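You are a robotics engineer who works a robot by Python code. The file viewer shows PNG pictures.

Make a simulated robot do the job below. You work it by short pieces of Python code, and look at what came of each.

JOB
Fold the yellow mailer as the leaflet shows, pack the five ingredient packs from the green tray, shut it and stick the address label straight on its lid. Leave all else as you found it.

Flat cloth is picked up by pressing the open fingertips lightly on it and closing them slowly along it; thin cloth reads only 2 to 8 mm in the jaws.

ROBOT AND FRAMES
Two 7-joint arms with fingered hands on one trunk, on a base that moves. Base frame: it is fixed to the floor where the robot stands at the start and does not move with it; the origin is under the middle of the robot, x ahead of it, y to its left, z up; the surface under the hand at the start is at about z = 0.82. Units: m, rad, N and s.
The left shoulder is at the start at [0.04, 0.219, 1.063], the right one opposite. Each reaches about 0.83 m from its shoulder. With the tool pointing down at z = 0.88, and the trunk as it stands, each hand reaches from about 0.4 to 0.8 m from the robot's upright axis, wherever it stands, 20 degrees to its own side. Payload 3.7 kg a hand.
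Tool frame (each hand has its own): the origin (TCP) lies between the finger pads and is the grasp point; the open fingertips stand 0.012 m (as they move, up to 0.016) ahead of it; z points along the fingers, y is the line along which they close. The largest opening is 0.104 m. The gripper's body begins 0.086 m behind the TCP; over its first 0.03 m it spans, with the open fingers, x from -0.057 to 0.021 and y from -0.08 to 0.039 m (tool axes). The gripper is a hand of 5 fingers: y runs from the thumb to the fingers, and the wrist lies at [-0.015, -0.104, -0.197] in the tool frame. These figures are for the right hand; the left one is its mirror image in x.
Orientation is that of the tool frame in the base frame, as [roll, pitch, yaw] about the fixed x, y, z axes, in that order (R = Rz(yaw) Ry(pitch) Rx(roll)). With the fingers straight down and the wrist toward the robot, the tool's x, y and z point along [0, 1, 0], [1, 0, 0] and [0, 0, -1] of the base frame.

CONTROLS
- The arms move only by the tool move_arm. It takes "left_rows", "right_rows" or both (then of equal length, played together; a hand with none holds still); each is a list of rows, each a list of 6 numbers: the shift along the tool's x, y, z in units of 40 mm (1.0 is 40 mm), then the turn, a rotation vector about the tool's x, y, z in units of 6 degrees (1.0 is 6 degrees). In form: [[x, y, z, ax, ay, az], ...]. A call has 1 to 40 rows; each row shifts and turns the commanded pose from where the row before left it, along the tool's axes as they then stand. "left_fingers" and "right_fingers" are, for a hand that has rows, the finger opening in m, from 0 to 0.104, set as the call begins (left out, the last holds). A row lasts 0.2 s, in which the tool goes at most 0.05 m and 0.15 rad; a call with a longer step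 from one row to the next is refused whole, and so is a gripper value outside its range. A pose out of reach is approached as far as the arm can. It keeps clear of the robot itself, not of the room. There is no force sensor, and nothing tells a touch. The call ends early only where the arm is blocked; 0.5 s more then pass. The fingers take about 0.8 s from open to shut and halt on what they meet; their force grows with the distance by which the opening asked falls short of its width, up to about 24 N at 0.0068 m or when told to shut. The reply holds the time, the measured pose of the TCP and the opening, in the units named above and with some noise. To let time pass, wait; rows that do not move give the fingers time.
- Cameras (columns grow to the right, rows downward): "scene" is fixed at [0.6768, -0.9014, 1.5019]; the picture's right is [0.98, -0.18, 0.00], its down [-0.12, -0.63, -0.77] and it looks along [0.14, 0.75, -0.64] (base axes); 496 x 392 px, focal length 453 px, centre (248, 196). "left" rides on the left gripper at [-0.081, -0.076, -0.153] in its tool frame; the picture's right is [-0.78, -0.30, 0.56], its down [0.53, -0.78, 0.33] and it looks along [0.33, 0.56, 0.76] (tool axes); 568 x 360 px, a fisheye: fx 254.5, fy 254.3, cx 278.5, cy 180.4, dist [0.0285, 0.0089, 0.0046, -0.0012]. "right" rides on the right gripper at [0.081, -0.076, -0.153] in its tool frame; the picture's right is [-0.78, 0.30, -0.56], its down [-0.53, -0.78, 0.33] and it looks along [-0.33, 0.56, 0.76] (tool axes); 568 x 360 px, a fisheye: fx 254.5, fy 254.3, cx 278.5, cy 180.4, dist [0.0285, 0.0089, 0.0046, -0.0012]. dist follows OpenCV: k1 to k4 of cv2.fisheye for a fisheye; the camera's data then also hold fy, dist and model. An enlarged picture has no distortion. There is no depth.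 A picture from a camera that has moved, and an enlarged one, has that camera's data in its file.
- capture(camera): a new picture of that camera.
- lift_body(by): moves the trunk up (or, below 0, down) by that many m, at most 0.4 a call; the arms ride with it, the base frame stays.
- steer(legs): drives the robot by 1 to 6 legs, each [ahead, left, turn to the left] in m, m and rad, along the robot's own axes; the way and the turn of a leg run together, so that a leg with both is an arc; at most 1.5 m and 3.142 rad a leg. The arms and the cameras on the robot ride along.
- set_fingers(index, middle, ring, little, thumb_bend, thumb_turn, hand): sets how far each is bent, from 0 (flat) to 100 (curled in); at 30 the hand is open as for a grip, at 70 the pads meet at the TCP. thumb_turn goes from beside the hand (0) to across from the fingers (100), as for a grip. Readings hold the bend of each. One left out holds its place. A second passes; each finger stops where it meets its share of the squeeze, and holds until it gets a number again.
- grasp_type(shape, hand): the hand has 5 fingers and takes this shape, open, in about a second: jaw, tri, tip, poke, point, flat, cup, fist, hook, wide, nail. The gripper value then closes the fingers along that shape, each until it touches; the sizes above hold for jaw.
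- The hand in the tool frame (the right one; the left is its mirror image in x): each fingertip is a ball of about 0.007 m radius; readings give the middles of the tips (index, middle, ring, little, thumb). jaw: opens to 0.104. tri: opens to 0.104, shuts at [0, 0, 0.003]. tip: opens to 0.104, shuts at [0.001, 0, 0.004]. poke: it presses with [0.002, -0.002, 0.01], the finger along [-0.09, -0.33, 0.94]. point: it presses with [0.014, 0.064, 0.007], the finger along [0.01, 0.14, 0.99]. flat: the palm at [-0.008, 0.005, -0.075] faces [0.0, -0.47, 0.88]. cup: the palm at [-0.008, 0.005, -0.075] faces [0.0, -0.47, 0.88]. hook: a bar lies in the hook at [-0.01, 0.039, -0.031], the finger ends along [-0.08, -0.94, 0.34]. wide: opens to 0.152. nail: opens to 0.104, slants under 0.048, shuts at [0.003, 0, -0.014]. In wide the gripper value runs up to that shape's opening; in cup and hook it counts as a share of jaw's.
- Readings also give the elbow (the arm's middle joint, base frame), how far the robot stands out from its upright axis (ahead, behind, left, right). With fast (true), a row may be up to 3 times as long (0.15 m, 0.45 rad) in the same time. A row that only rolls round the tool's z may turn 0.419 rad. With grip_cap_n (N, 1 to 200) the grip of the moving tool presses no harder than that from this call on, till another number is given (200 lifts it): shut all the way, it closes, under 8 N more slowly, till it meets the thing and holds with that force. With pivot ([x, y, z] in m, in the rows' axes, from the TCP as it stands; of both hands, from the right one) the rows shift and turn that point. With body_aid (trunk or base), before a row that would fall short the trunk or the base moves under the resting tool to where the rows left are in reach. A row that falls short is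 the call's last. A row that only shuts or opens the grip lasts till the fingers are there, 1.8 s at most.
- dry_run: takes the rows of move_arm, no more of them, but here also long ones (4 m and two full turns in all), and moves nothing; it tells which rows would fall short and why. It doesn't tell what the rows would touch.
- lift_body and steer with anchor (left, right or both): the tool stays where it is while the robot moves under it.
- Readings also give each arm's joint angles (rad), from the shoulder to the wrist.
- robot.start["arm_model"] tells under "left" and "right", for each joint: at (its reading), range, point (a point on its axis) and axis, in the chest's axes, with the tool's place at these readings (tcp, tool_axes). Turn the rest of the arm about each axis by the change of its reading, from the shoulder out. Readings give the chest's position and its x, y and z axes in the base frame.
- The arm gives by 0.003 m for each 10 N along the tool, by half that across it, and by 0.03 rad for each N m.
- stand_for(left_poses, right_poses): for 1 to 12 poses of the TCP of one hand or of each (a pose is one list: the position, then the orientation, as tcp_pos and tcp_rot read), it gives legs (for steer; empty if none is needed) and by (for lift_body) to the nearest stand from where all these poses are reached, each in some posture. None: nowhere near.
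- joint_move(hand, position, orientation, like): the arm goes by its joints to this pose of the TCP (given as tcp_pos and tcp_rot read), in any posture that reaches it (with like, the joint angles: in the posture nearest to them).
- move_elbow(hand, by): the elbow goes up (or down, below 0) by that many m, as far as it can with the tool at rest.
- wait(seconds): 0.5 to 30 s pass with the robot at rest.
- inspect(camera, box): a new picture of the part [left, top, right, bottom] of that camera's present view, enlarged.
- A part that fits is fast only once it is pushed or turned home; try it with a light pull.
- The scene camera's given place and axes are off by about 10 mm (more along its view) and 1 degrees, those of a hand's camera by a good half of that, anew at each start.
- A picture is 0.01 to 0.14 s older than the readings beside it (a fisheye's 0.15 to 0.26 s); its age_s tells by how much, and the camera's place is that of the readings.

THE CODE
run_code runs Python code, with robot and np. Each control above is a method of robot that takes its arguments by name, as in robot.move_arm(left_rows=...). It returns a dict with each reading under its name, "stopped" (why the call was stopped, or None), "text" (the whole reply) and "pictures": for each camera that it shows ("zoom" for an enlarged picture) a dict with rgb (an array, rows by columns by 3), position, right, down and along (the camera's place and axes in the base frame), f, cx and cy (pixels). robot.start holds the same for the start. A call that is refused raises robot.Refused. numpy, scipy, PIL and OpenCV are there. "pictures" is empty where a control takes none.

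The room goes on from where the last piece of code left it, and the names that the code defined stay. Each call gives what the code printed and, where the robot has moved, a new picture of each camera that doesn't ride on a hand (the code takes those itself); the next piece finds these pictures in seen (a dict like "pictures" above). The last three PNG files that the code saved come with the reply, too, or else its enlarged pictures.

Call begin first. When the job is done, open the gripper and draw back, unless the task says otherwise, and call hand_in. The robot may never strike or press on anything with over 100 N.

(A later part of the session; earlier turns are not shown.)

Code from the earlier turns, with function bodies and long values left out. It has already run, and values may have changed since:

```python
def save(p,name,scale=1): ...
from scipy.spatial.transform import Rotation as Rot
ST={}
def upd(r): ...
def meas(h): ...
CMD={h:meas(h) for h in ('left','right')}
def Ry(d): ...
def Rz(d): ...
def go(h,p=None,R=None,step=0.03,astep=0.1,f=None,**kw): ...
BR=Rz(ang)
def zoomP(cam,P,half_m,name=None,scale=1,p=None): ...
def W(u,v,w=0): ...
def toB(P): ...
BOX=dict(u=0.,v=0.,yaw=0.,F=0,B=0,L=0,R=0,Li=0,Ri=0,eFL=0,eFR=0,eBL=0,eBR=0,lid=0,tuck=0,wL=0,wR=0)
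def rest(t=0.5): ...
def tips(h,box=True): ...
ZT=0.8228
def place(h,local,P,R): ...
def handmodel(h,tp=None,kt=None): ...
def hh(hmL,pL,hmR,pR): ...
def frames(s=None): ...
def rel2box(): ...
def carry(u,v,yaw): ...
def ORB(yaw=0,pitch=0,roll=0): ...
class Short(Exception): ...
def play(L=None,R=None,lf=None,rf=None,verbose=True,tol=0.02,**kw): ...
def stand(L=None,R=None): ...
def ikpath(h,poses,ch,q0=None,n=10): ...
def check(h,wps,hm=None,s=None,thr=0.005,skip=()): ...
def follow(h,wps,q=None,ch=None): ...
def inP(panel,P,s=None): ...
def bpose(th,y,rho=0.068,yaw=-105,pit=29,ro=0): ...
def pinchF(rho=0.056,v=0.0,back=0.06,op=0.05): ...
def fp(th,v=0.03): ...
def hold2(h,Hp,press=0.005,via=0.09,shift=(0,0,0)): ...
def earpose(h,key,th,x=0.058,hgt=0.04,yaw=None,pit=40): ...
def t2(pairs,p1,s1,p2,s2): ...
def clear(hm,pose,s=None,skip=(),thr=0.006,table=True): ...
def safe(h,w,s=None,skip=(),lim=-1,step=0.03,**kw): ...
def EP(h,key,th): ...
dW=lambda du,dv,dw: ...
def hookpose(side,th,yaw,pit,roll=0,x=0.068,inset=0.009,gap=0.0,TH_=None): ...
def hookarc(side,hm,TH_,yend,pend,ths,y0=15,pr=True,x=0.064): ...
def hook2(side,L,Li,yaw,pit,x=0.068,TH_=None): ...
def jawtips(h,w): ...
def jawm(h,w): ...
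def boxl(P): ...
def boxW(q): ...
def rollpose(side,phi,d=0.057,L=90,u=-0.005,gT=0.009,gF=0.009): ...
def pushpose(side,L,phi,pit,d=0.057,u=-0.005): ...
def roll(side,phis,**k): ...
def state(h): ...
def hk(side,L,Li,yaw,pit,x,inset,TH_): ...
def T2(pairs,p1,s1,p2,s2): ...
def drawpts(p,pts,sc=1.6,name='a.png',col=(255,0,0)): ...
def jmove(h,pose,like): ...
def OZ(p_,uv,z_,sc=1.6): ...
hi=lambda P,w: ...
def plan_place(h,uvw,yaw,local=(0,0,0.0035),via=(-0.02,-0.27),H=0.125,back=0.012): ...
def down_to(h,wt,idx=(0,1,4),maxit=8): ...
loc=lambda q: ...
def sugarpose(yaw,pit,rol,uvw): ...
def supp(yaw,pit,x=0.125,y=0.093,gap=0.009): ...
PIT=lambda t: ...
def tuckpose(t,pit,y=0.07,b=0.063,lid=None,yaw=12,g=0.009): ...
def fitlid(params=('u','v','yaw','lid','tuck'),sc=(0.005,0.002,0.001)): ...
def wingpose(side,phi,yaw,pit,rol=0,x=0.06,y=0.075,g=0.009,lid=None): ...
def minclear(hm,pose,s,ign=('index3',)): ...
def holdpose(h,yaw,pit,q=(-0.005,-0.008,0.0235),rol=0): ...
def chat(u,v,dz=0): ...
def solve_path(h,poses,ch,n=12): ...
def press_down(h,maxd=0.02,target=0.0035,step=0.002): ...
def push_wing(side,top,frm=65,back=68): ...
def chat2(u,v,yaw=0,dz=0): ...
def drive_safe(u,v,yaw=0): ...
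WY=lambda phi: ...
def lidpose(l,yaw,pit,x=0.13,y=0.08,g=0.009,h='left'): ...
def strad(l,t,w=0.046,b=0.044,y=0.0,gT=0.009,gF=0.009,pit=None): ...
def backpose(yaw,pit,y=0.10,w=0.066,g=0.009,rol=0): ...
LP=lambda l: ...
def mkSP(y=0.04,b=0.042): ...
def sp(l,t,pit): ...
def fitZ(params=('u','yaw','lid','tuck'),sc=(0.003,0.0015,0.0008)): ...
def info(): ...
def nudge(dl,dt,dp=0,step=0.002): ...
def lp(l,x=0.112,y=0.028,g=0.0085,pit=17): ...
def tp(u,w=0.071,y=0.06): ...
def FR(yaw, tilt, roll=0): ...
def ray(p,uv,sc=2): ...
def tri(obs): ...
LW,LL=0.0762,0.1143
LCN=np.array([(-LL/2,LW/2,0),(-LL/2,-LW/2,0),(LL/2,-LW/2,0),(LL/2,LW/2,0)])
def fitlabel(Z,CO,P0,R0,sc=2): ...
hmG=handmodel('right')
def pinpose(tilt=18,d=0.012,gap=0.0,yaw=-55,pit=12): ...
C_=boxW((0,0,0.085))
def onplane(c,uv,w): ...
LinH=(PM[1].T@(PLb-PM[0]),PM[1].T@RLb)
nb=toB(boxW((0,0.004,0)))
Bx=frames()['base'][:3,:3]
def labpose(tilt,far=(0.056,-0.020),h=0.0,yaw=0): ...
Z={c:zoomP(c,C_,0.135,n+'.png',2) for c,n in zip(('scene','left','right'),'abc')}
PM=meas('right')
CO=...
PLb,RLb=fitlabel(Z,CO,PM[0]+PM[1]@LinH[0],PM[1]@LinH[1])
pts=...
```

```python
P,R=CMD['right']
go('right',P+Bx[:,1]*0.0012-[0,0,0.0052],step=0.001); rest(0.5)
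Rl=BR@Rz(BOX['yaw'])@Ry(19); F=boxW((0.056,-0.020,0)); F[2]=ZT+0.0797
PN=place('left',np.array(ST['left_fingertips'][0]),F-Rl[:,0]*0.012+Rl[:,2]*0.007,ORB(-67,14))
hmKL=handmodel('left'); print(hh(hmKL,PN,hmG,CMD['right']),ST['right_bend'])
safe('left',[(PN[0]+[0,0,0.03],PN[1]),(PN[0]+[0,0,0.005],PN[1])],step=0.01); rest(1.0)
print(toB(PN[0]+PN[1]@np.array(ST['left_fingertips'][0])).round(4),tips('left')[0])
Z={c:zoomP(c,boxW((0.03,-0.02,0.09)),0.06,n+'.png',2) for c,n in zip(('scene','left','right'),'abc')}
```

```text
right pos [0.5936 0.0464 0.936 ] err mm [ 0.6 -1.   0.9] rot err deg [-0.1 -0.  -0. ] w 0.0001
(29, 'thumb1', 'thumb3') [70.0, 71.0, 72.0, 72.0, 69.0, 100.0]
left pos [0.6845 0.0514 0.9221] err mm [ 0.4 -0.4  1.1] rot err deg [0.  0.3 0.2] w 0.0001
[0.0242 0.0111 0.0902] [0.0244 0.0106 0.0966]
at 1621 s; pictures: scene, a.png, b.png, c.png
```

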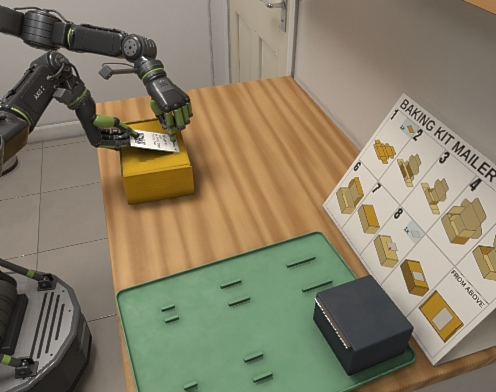

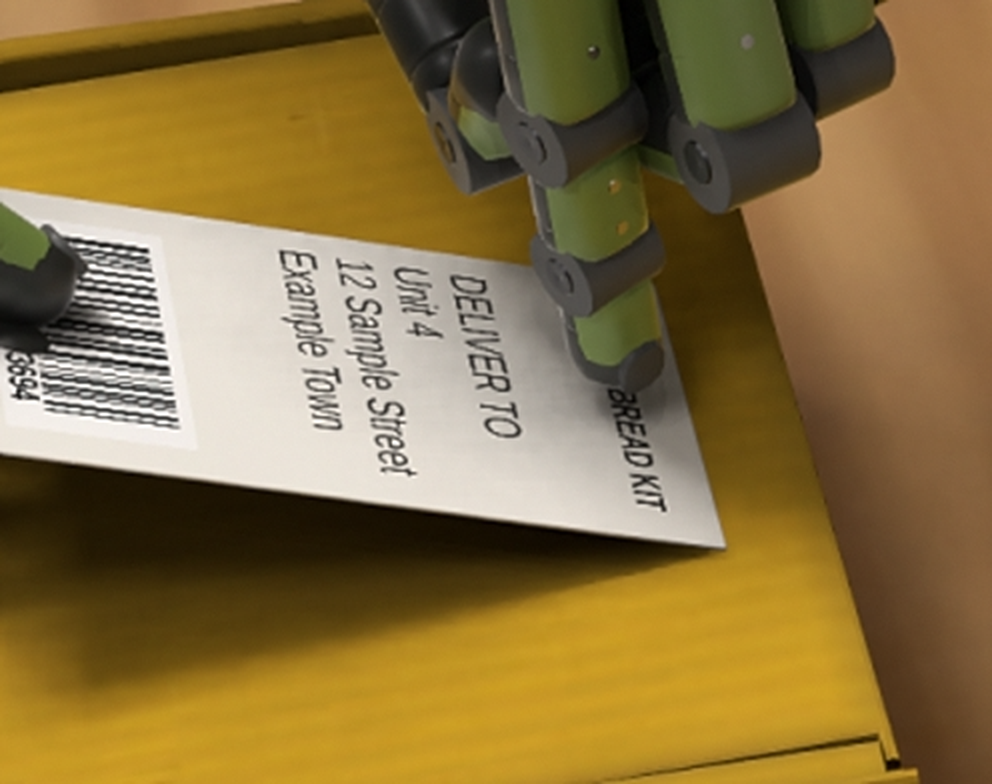

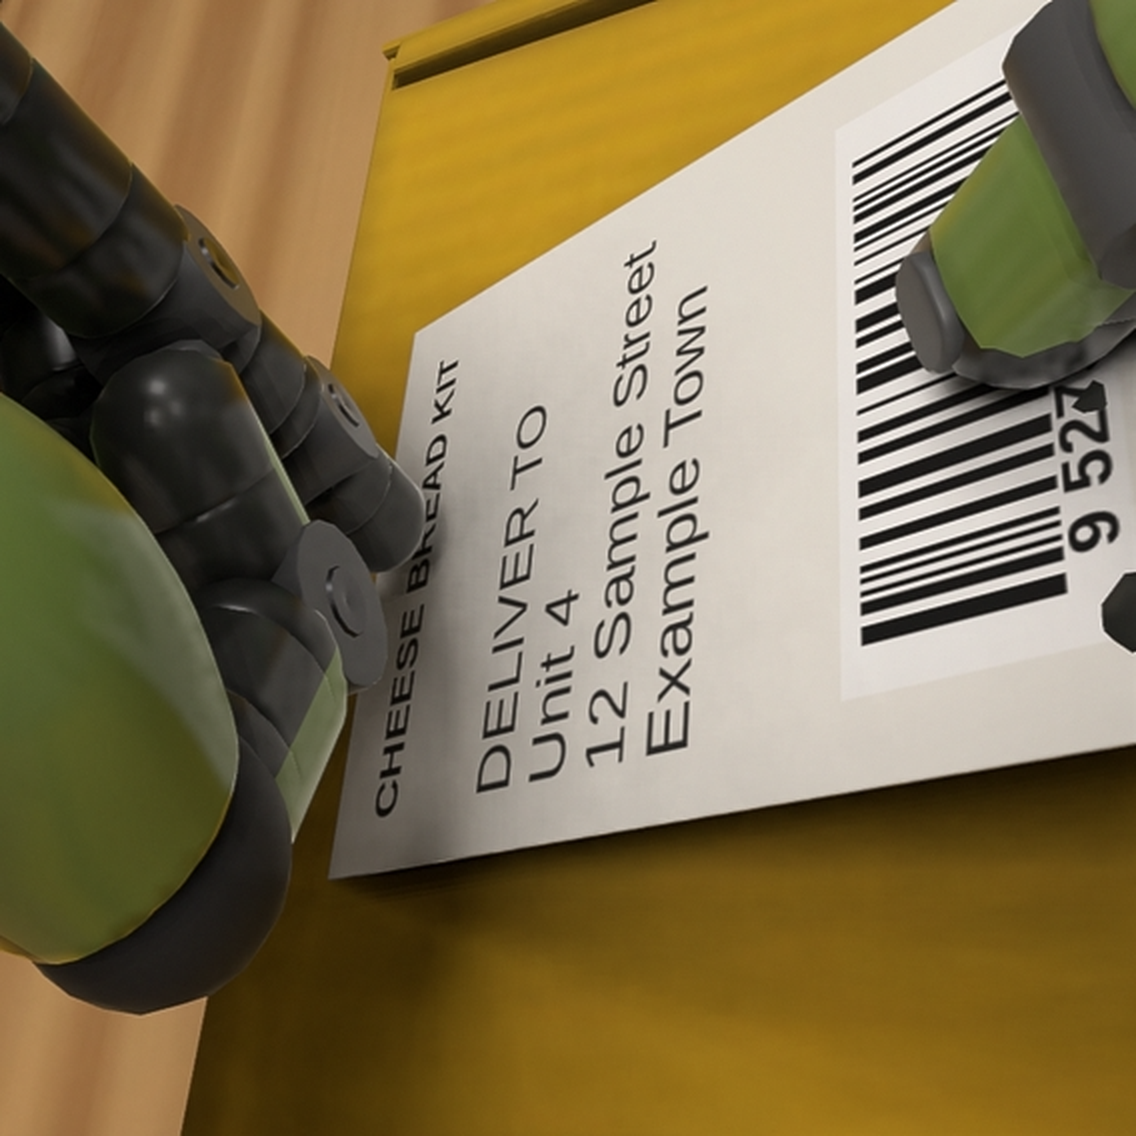

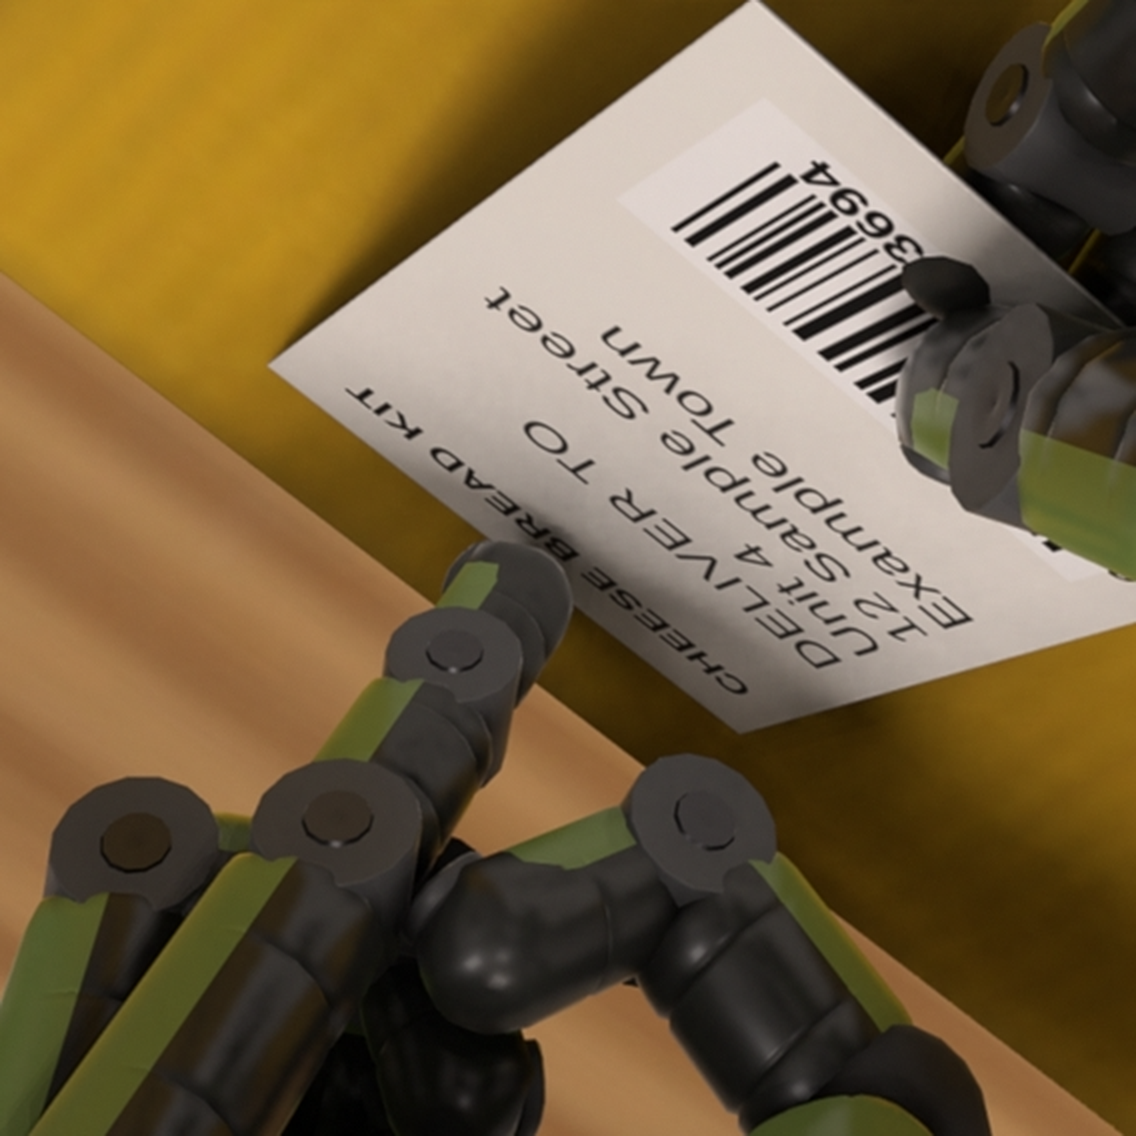

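```python
for k in range(4):
    go('left',CMD['left'][0]-[0,0,0.0018],verbose=False); rest(0.6); print(tips('left')[0].round(4),np.round((meas('left')[0]-CMD['left'][0])*1000,1))
zoomP('right',boxW((0.03,-0.02,0.09)),0.06,'a.png',2)
upd(robot.set_fingers(thumb_bend=57,hand='right')); rest(0.8)
print(np.round(ST['right_fingertips'],4),ST['right_bend'],tips('left')[0].round(4))
zoomP('scene',boxW((0.0,-0.02,0.09)),0.09,'b.png',2); zoomP('right',boxW((0.01,-0.02,0.095)),0.075,'c.png',2);
```

```text
[0.025  0.0109 0.0943] [ 0.9 -0.1  0.9]
[0.0242 0.0106 0.0934] [ 0.1 -0.5  1.8]
[0.0231 0.0092 0.0912] [-0.1 -1.9  1.1]
[0.0242 0.0081 0.0911] [-0.  -1.3  3.1]
[[ 0.0069  0.0039  0.0031]
 [-0.0097  0.0045  0.0029]
 [-0.0279  0.      0.0012]
 [-0.0423  0.0019 -0.0111]
 [-0.0021 -0.0273  0.0029]] [70.0, 71.0, 72.0, 72.0, 58.0, 100.0] [0.0228 0.0098 0.0914]
at 1627 s; pictures: scene, a.png, b.png, c.png
```

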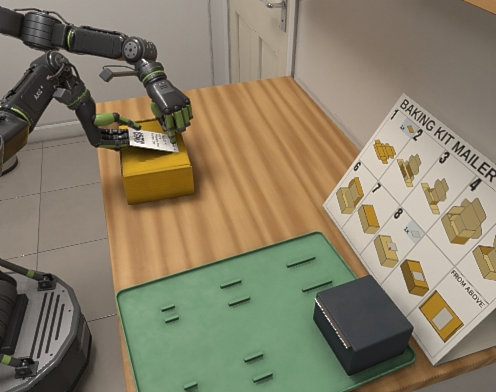

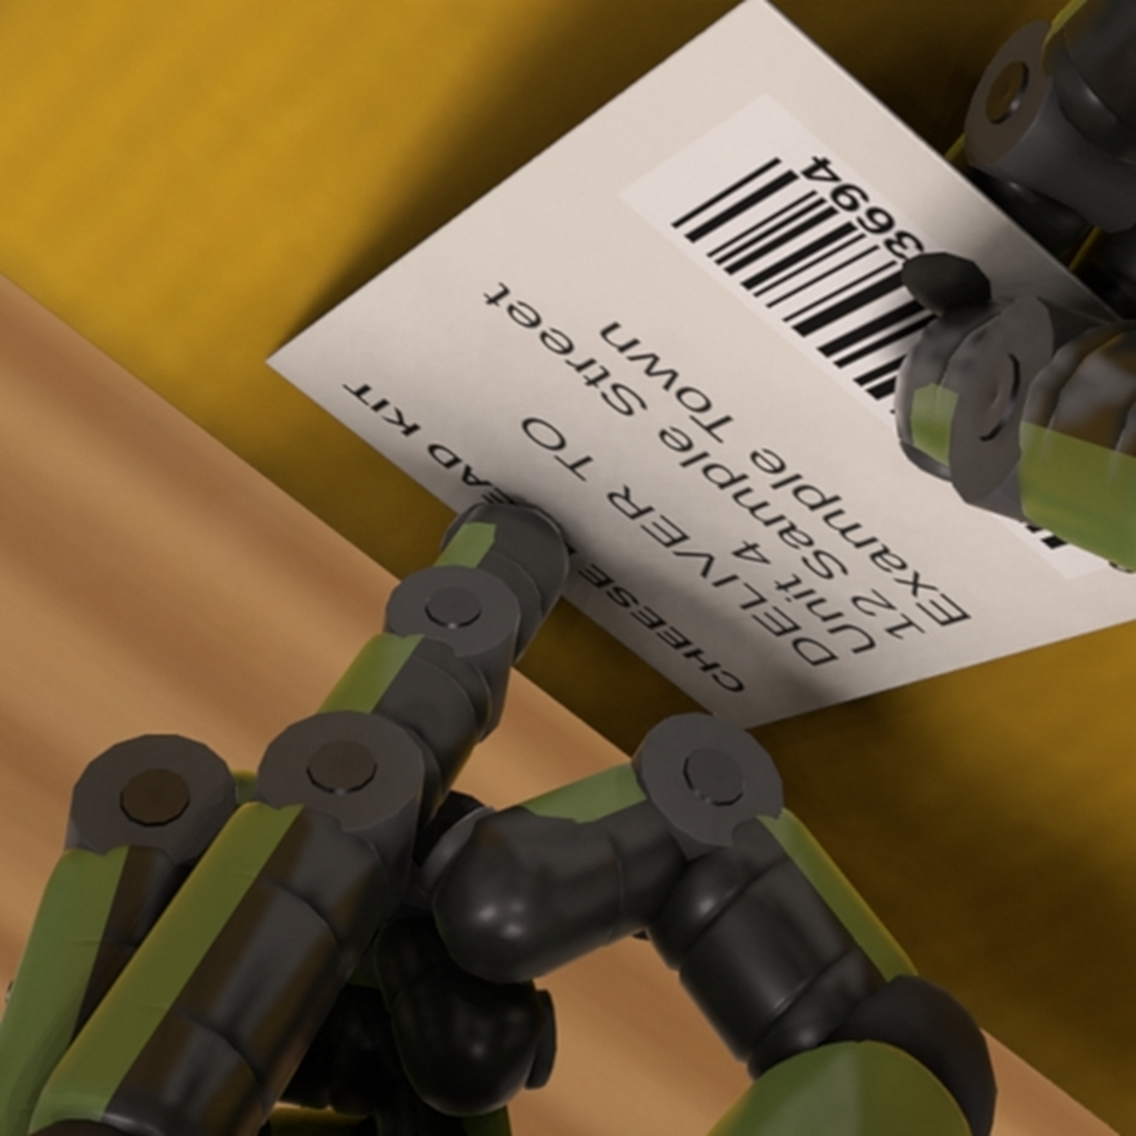

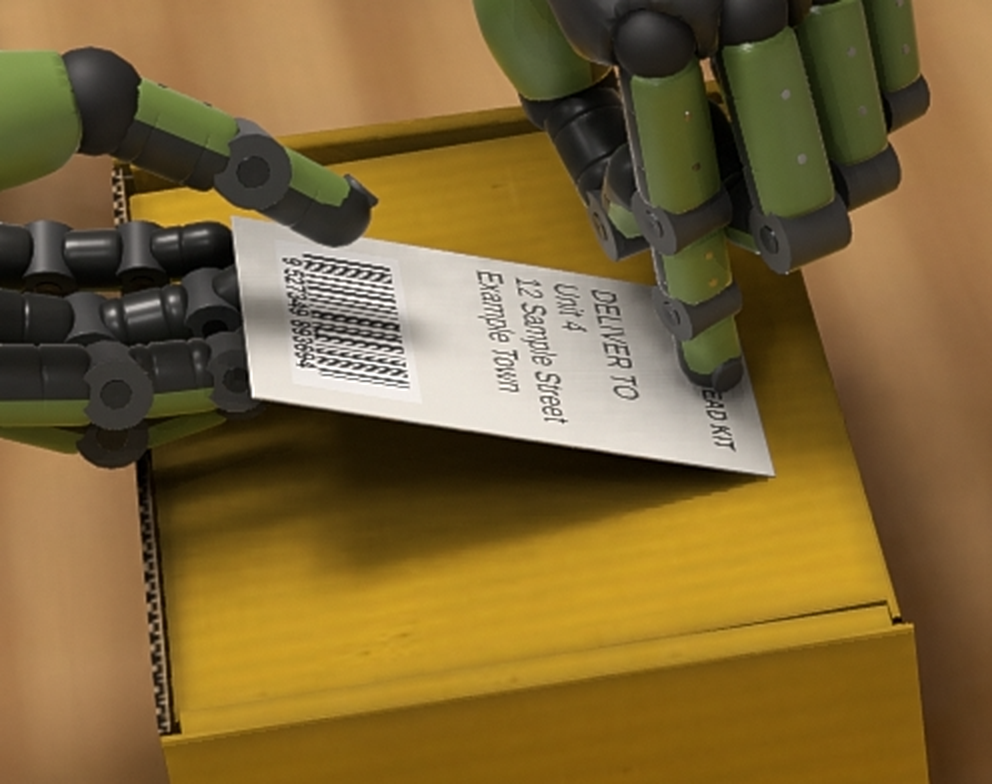

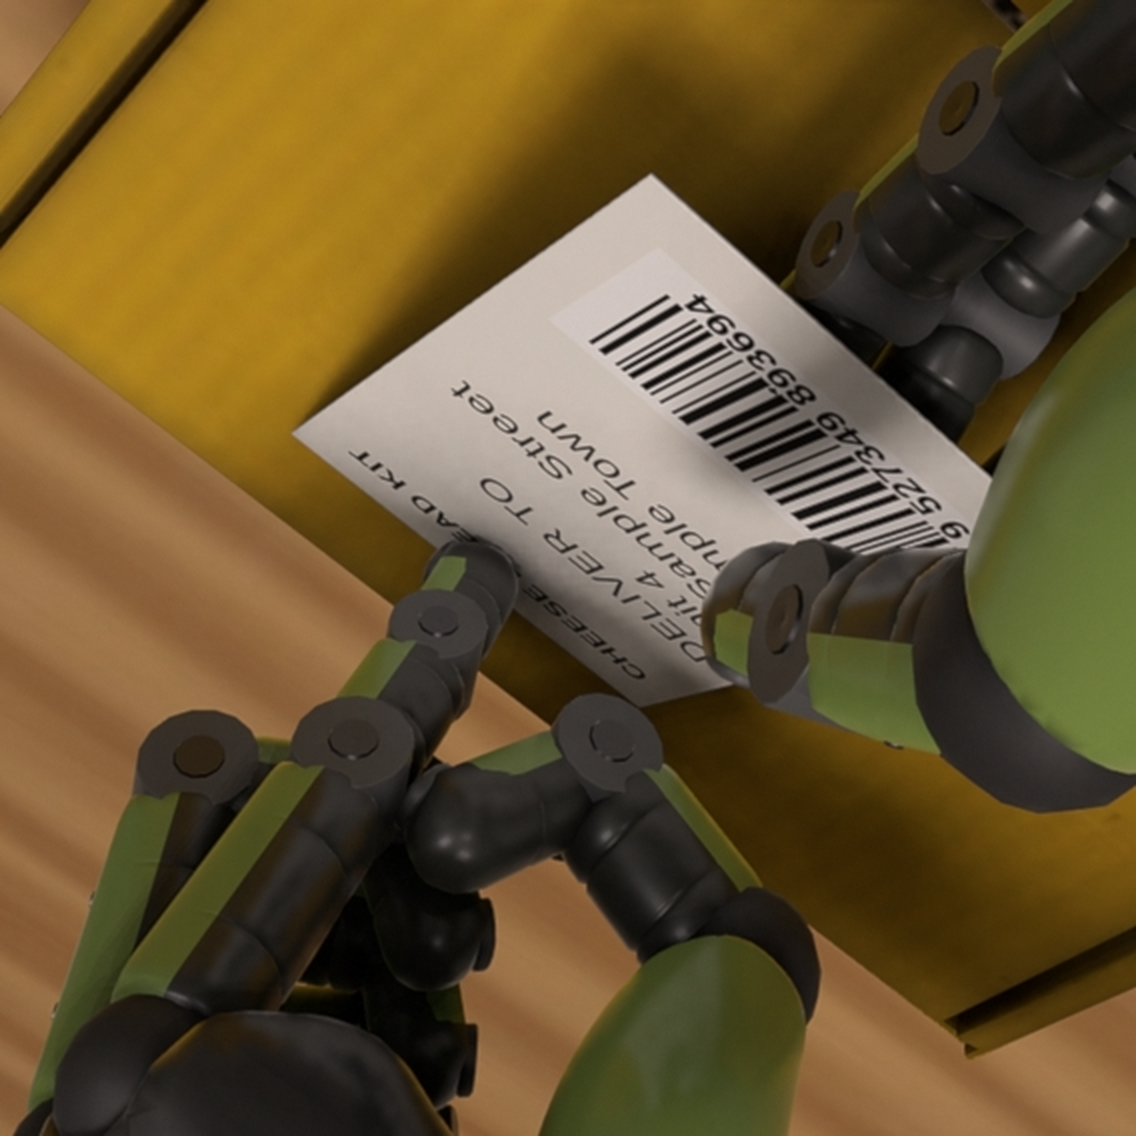

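```python
P,R=CMD['right']
go('right',P-Bx[:,0]*0.024+[0,0,0.001],step=0.0025,verbose=False)
go('right',P-Bx[:,0]*0.045+[0,0,0.004],step=0.006,verbose=False); rest(1.0)
print(tips('left')[0].round(4))
Z={c:zoomP(c,C_,0.135,n+'.png',2) for c,n in zip(('scene','left','right'),'abc')}
```

```text
[0.0243 0.0098 0.089 ]
at 1633 s; pictures: scene, a.png, b.png, c.png
```

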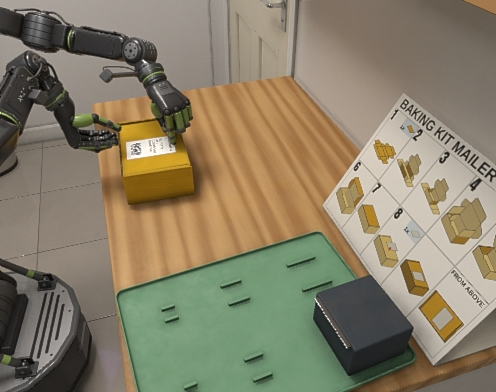

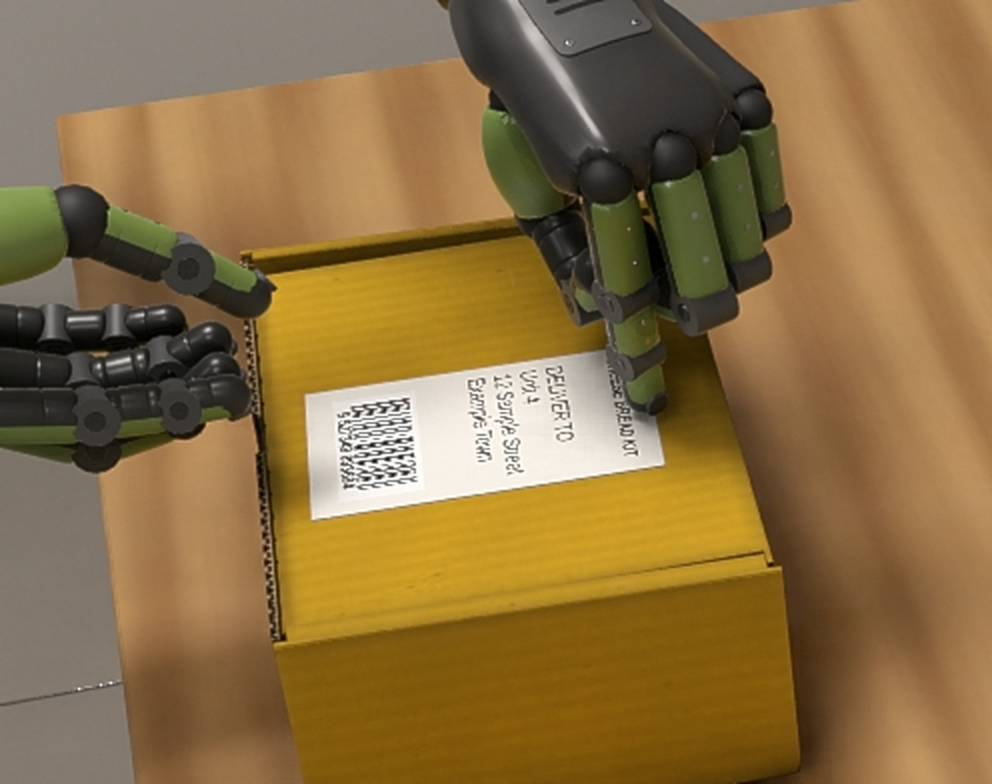

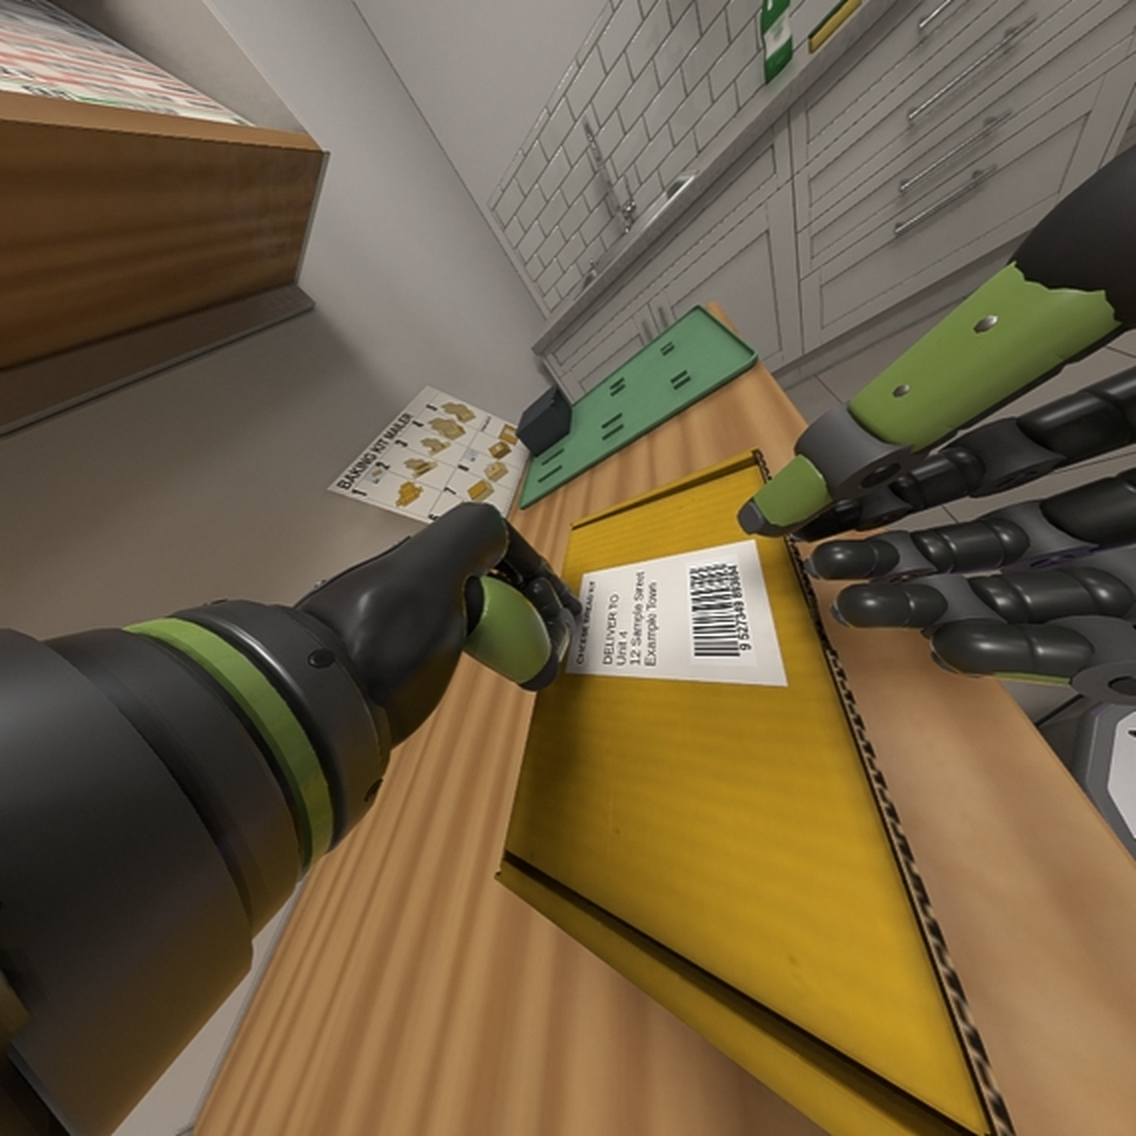

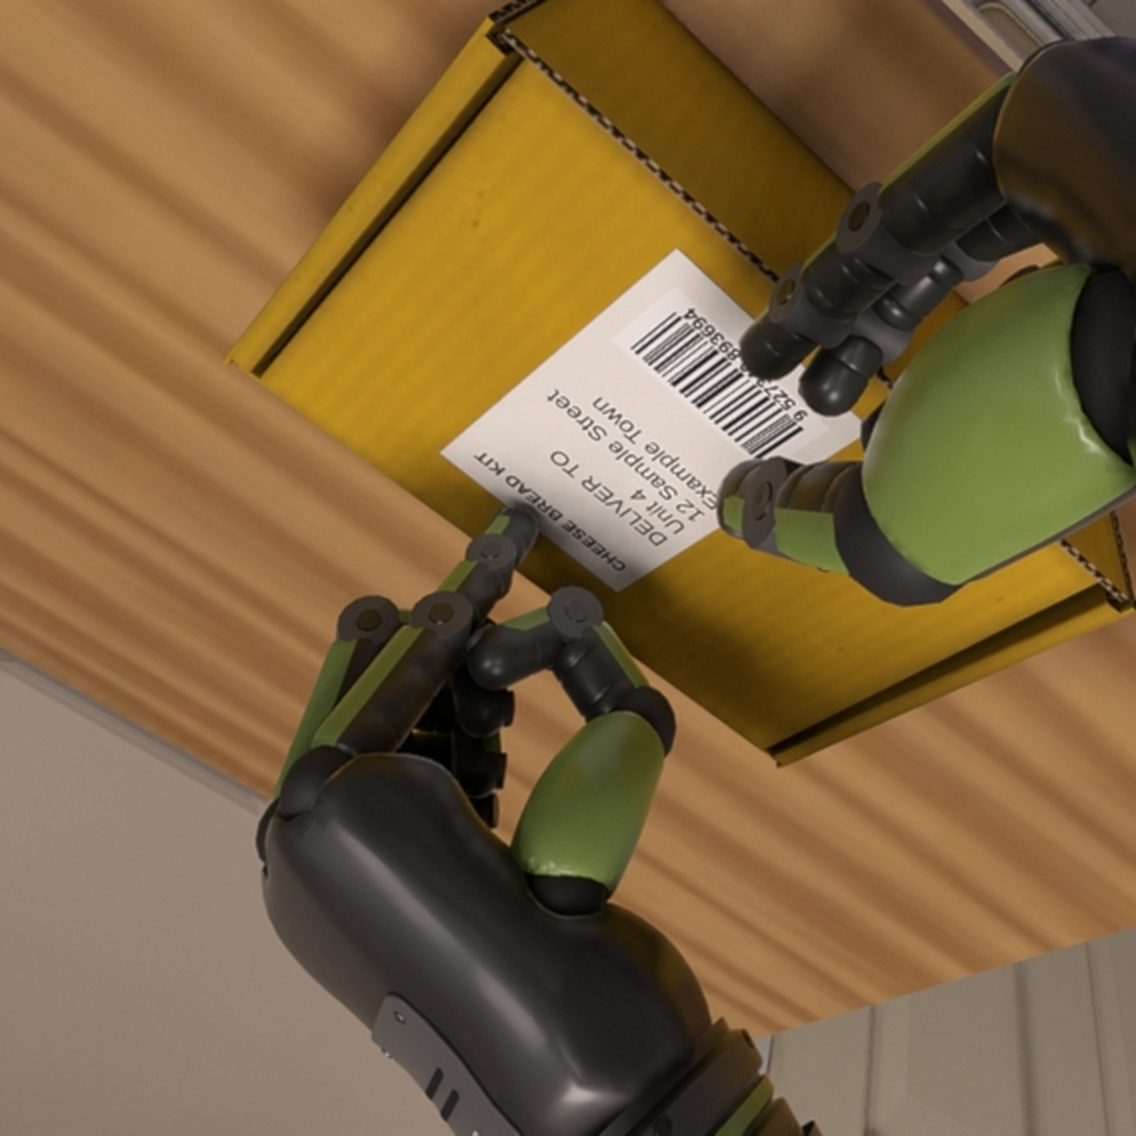

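```python
CO={'scene':[(305,395),(313,520),(665,465),None],'left':[(787,686),(754,541),(582,575),None],'right':[None,(677,249),(441,453),(620,591)]}
PLb,RLb=fitlabel(Z,CO,boxW((0,-0.02,0.08)),Bx)
print('label',boxl(PLb).round(4),toB(PLb)[2].round(4),Rot.from_matrix(Bx.T@RLb).as_euler('xyz',degrees=True).round(1)); print([(boxl(PLb+RLb@c)[:2].round(4),round(toB(PLb+RLb@c)[2],4)) for c in LCN])
print('right-only',[onplane('right',uv,w)[:2] for uv,w in (((677,249),0.0765),((441,453),0.079),((620,591),0.079))],'lid',[onplane('right',uv,w)[:2] for uv,w in (((259,378),0.0795),((524,57),0.076),((768,748),0.0795))])
print('scene-only',[onplane('scene',uv,w)[:2] for uv,w in (((305,395),0.0785),((313,520),0.0785),((665,465),0.081))],'walls',[onplane('scene',uv,0.083)[:2] for uv in ((674,197),(781,567),(274,645),(241,253))])
```

```text
rms mm 2.42
label [-0.0069 -0.0142  0.0794] 0.0774 [-0.5 -1.1 -1.3]
[(array([-0.0631,  0.0253]), np.float64(0.0759)), (array([-0.0649, -0.0509]), np.float64(0.0766)), (array([ 0.0493, -0.0536]), np.float64(0.0789)), (array([0.0511, 0.0226]), np.float64(0.0781))]
right-only [array([-0.069 , -0.0521]), array([ 0.0454, -0.0546]), array([0.0467, 0.0215])] lid [array([ 0.0676, -0.1108]), array([-0.0804, -0.1114]), array([0.0662, 0.1101])]
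scene-only [array([-0.0635,  0.0237]), array([-0.0651, -0.0525]), array([ 0.0484, -0.0539])] walls [array([0.0755, 0.1182]), array([ 0.0756, -0.1232]), array([-0.0799, -0.1238]), array([-0.0802,  0.1179])]
at 1633 s; pictures: none, as the robot has not moved
```

```python
P,R=CMD['right']; safe('right',[(P+dW(-0.015,-0.02,0.02),R),(P+dW(-0.01,-0.09,0.06),R)],step=0.015)
go('left',CMD['left'][0]+[0,0,0.01],step=0.003,verbose=False)
TL=np.array(ST['left_fingertips'][0]); RLf=ORB(-55,14)
def fp(u,v,w):
    Q=boxW((u,v,0)); Q[2]=ZT+w; return place('left',TL,Q,RLf)
print(hh(hmKL,fp(-0.05,-0.05,0.085),handmodel('right'),CMD['right']))
safe('left',[fp(-0.025,-0.0138,0.095)],step=0.015,skip=('lid',)); rest(0.5)
for w_ in (0.089,0.087,0.0855,0.0845):
    go('left',*fp(-0.025,-0.0138,w_),step=0.002,verbose=False); rest(0.6); print(w_,tips('left')[0].round(4))
A0=zoomP('scene',C_,0.135)
go('left',*fp(-0.020,-0.020,0.0845),step=0.0015,verbose=False); rest(0.6); print(boxl(W(*tips('left')[0])))
go('left',*fp(-0.020,-0.020,0.10),step=0.003,verbose=False); go('left',*fp(0.0,0.05,0.13),step=0.02,verbose=False); rest(0.5)
Z={c:zoomP(c,C_,0.135,n+'.png',2) for c,n in zip(('scene','right'),'ac')}; save(A0,'b.png',2)
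```

```text
right pos [ 0.5478 -0.0477  0.999 ] err mm [-0.3 -1.9 -0.1] rot err deg [-0. -0.  0.] w 0.0175
(17, 'thumb1', 'little3')
left pos [0.6137 0.0533 0.923 ] err mm [ 1.6 -0.7  2.1] rot err deg [ 0.1 -0.1  0. ] w 0.0001
0.089 [-0.0466  0.0195  0.0915]
0.087 [-0.0467  0.0199  0.0884]
0.0855 [-0.0461  0.0203  0.0882]
0.0845 [-0.0473  0.0193  0.0847]
[-0.0212 -0.0203  0.0863]
at 1649 s; pictures: scene, a.png, c.png, b.png
```

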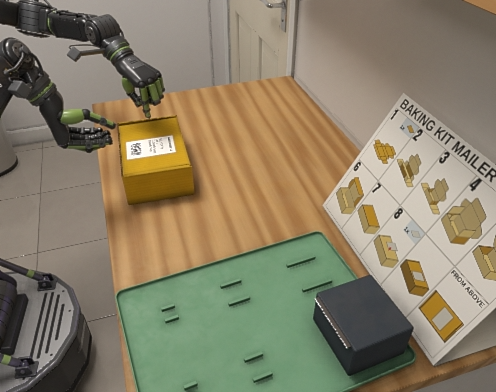

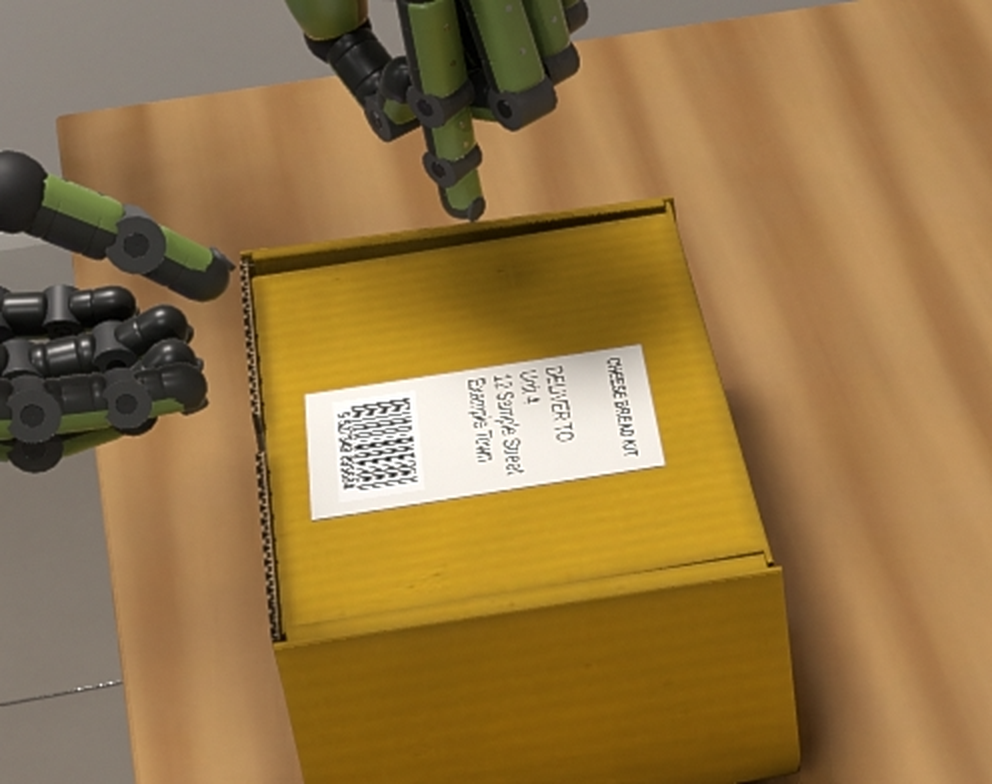

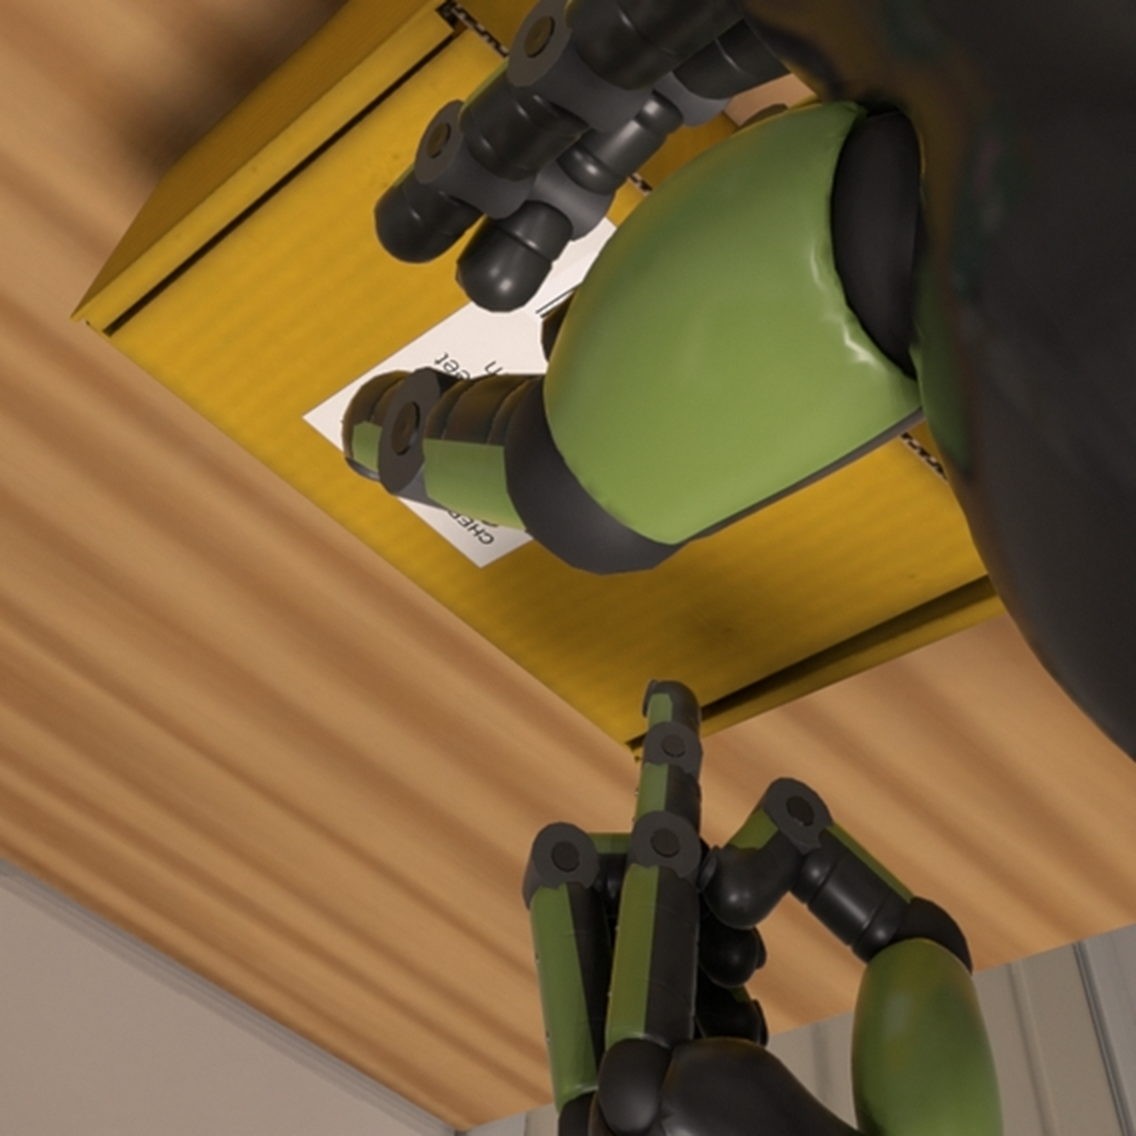

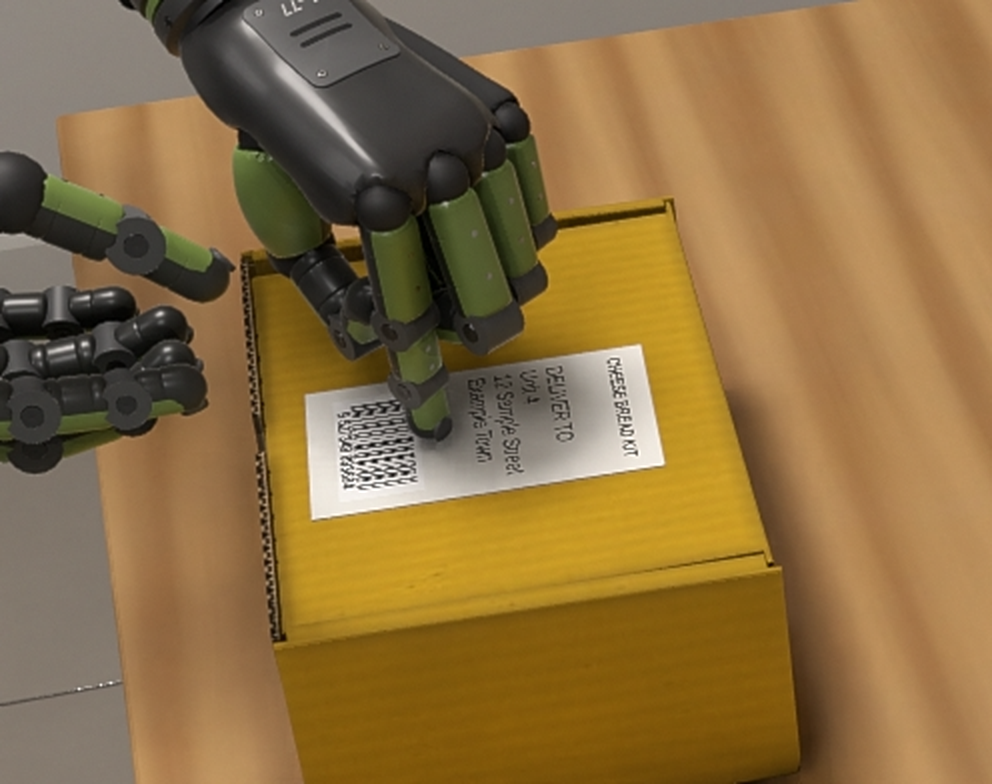

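```python
go('left',*fp(-0.025,-0.0138,0.10),step=0.02,verbose=False)
for w_ in (0.087,0.0845,0.083,0.082):
    go('left',*fp(-0.025,-0.0138,w_),step=0.003,verbose=False); rest(0.6); print(w_,tips('left')[0].round(4))
go('left',*fp(-0.020,-0.020,0.082),step=0.0015,verbose=False); rest(0.6); print(boxl(W(*tips('left')[0])))
A0=zoomP('scene',C_,0.135)
go('left',*fp(-0.020,-0.020,0.10),step=0.003,verbose=False); go('left',*fp(0.0,0.05,0.13),step=0.02,verbose=False); rest(0.5)
Z={c:zoomP(c,C_,0.135,n+'.png',2) for c,n in zip(('scene',),'a')}; save(A0,'b.png',2)
```

```text
0.087 [-0.0471  0.0217  0.0872]
0.0845 [-0.0491  0.0207  0.0852]
0.083 [-0.0492  0.0194  0.0861]
0.082 [-0.0494  0.0207  0.0858]
[-0.0212 -0.024   0.086 ]
at 1661 s; pictures: scene, a.png, b.png
```

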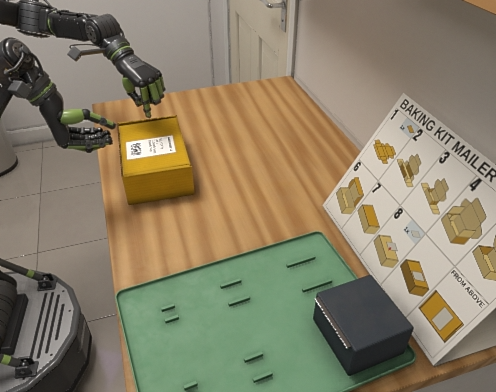

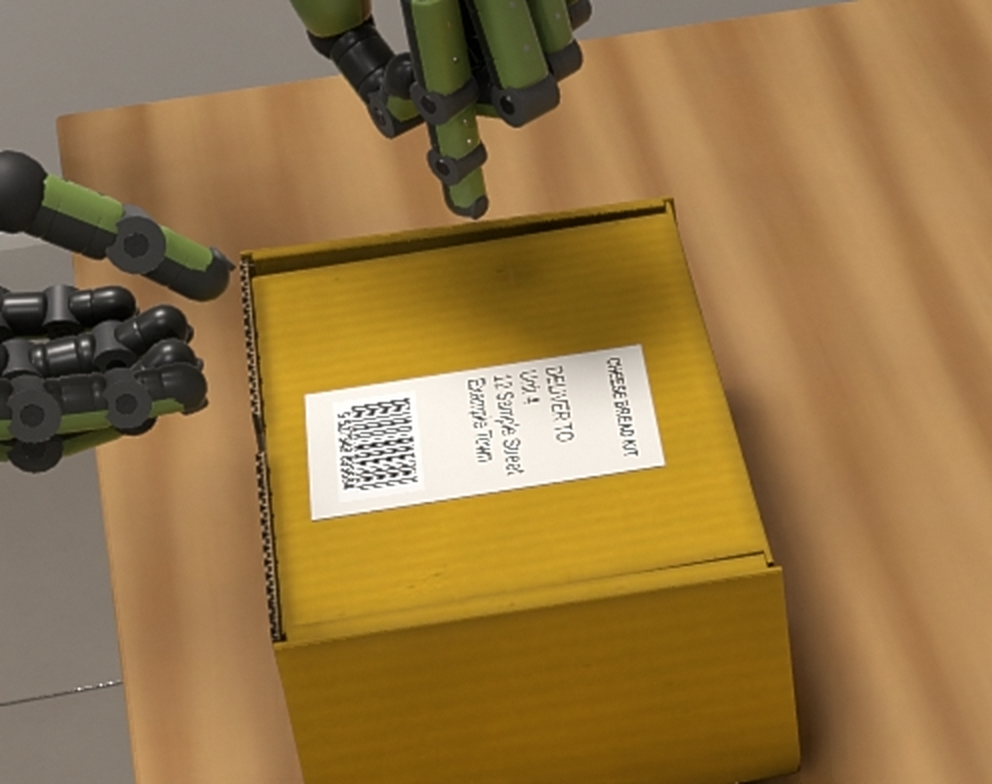

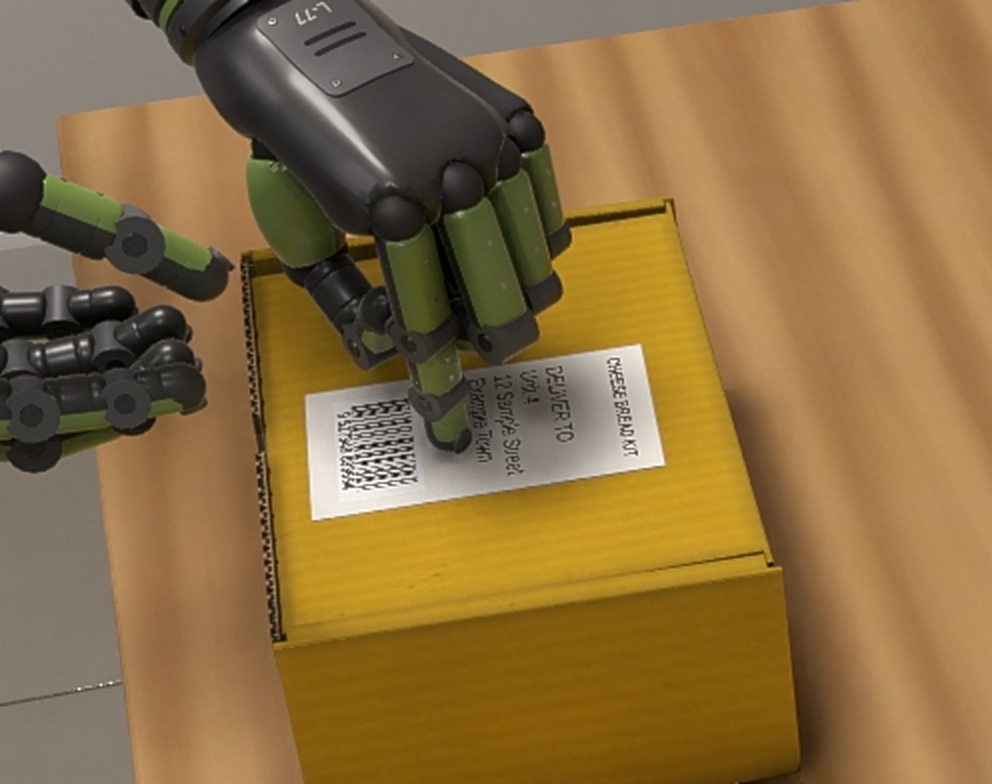

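```python
P,R=CMD['right']; safe('right',[(P+dW(0.0,-0.09,0.02),R)],step=0.02)
cu,cv=-0.007,-0.0145
PTS=[(0,0),(0.042,0),(0.042,0.025),(0.042,-0.025),(0,-0.025),(-0.042,-0.025),(-0.042,0),(-0.042,0.025),(0,0.025),(0,0)]
for du,dv in PTS:
    u_,v_=cu+du,cv+dv; ws=0.0857+0.02*(u_+0.025)
    go('left',*fp(u_,v_,ws+0.008),step=0.015,verbose=False)
    go('left',*fp(u_,v_,ws-0.0055),step=0.0025,verbose=False); rest(1.2)
    print((du,dv),boxl(W(*tips('left')[0]))[:2].round(4),tips('left')[0][2].round(4),np.round((meas('left')[0]-CMD['left'][0])*1000,1))
    go('left',*fp(u_,v_,ws+0.008),step=0.004,verbose=False)
go('left',*fp(0.0,0.09,0.16),step=0.02,verbose=False); rest(0.5)
Z={c:zoomP(c,C_,0.135,n+'.png',2) for c,n in zip(('scene','left'),'ab')}
```

```text
right pos [ 0.5577 -0.1356  1.017 ] err mm [-0.4 -0.4 -2.1] rot err deg [-0.1 -0.1  0. ] w 0.0175
(0, 0) [-0.0057 -0.0155] 0.0859 [ 0.8 -0.7  5. ]
(0.042, 0) [ 0.0342 -0.0159] 0.0863 [ 0.7 -1.8  5. ]
(0.042, 0.025) [0.0345 0.0088] 0.0876 [ 0.5 -1.6  6.1]
(0.042, -0.025) [ 0.0356 -0.0423] 0.0874 [ 1.2 -3.   5.9]
(0, -0.025) [-0.0071 -0.0412] 0.0853 [ 0.3 -1.7  4.9]
(-0.042, -0.025) [-0.0485 -0.0411] 0.0851 [-0.  -1.3  4.5]
(-0.042, 0) [-0.0489 -0.0169] 0.0827 [ 0.5 -1.6  3.2]
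(-0.042, 0.025) [-0.0492  0.0076] 0.0835 [ 0.4 -2.1  3.9]
(0, 0.025) [-0.0051  0.0074] 0.085 [ 2.1 -1.8  4.6]
(0, 0) [-0.0052 -0.0175] 0.0852 [ 1.4 -1.8  4.5]
at 1717 s; pictures: scene, a.png, b.png
```

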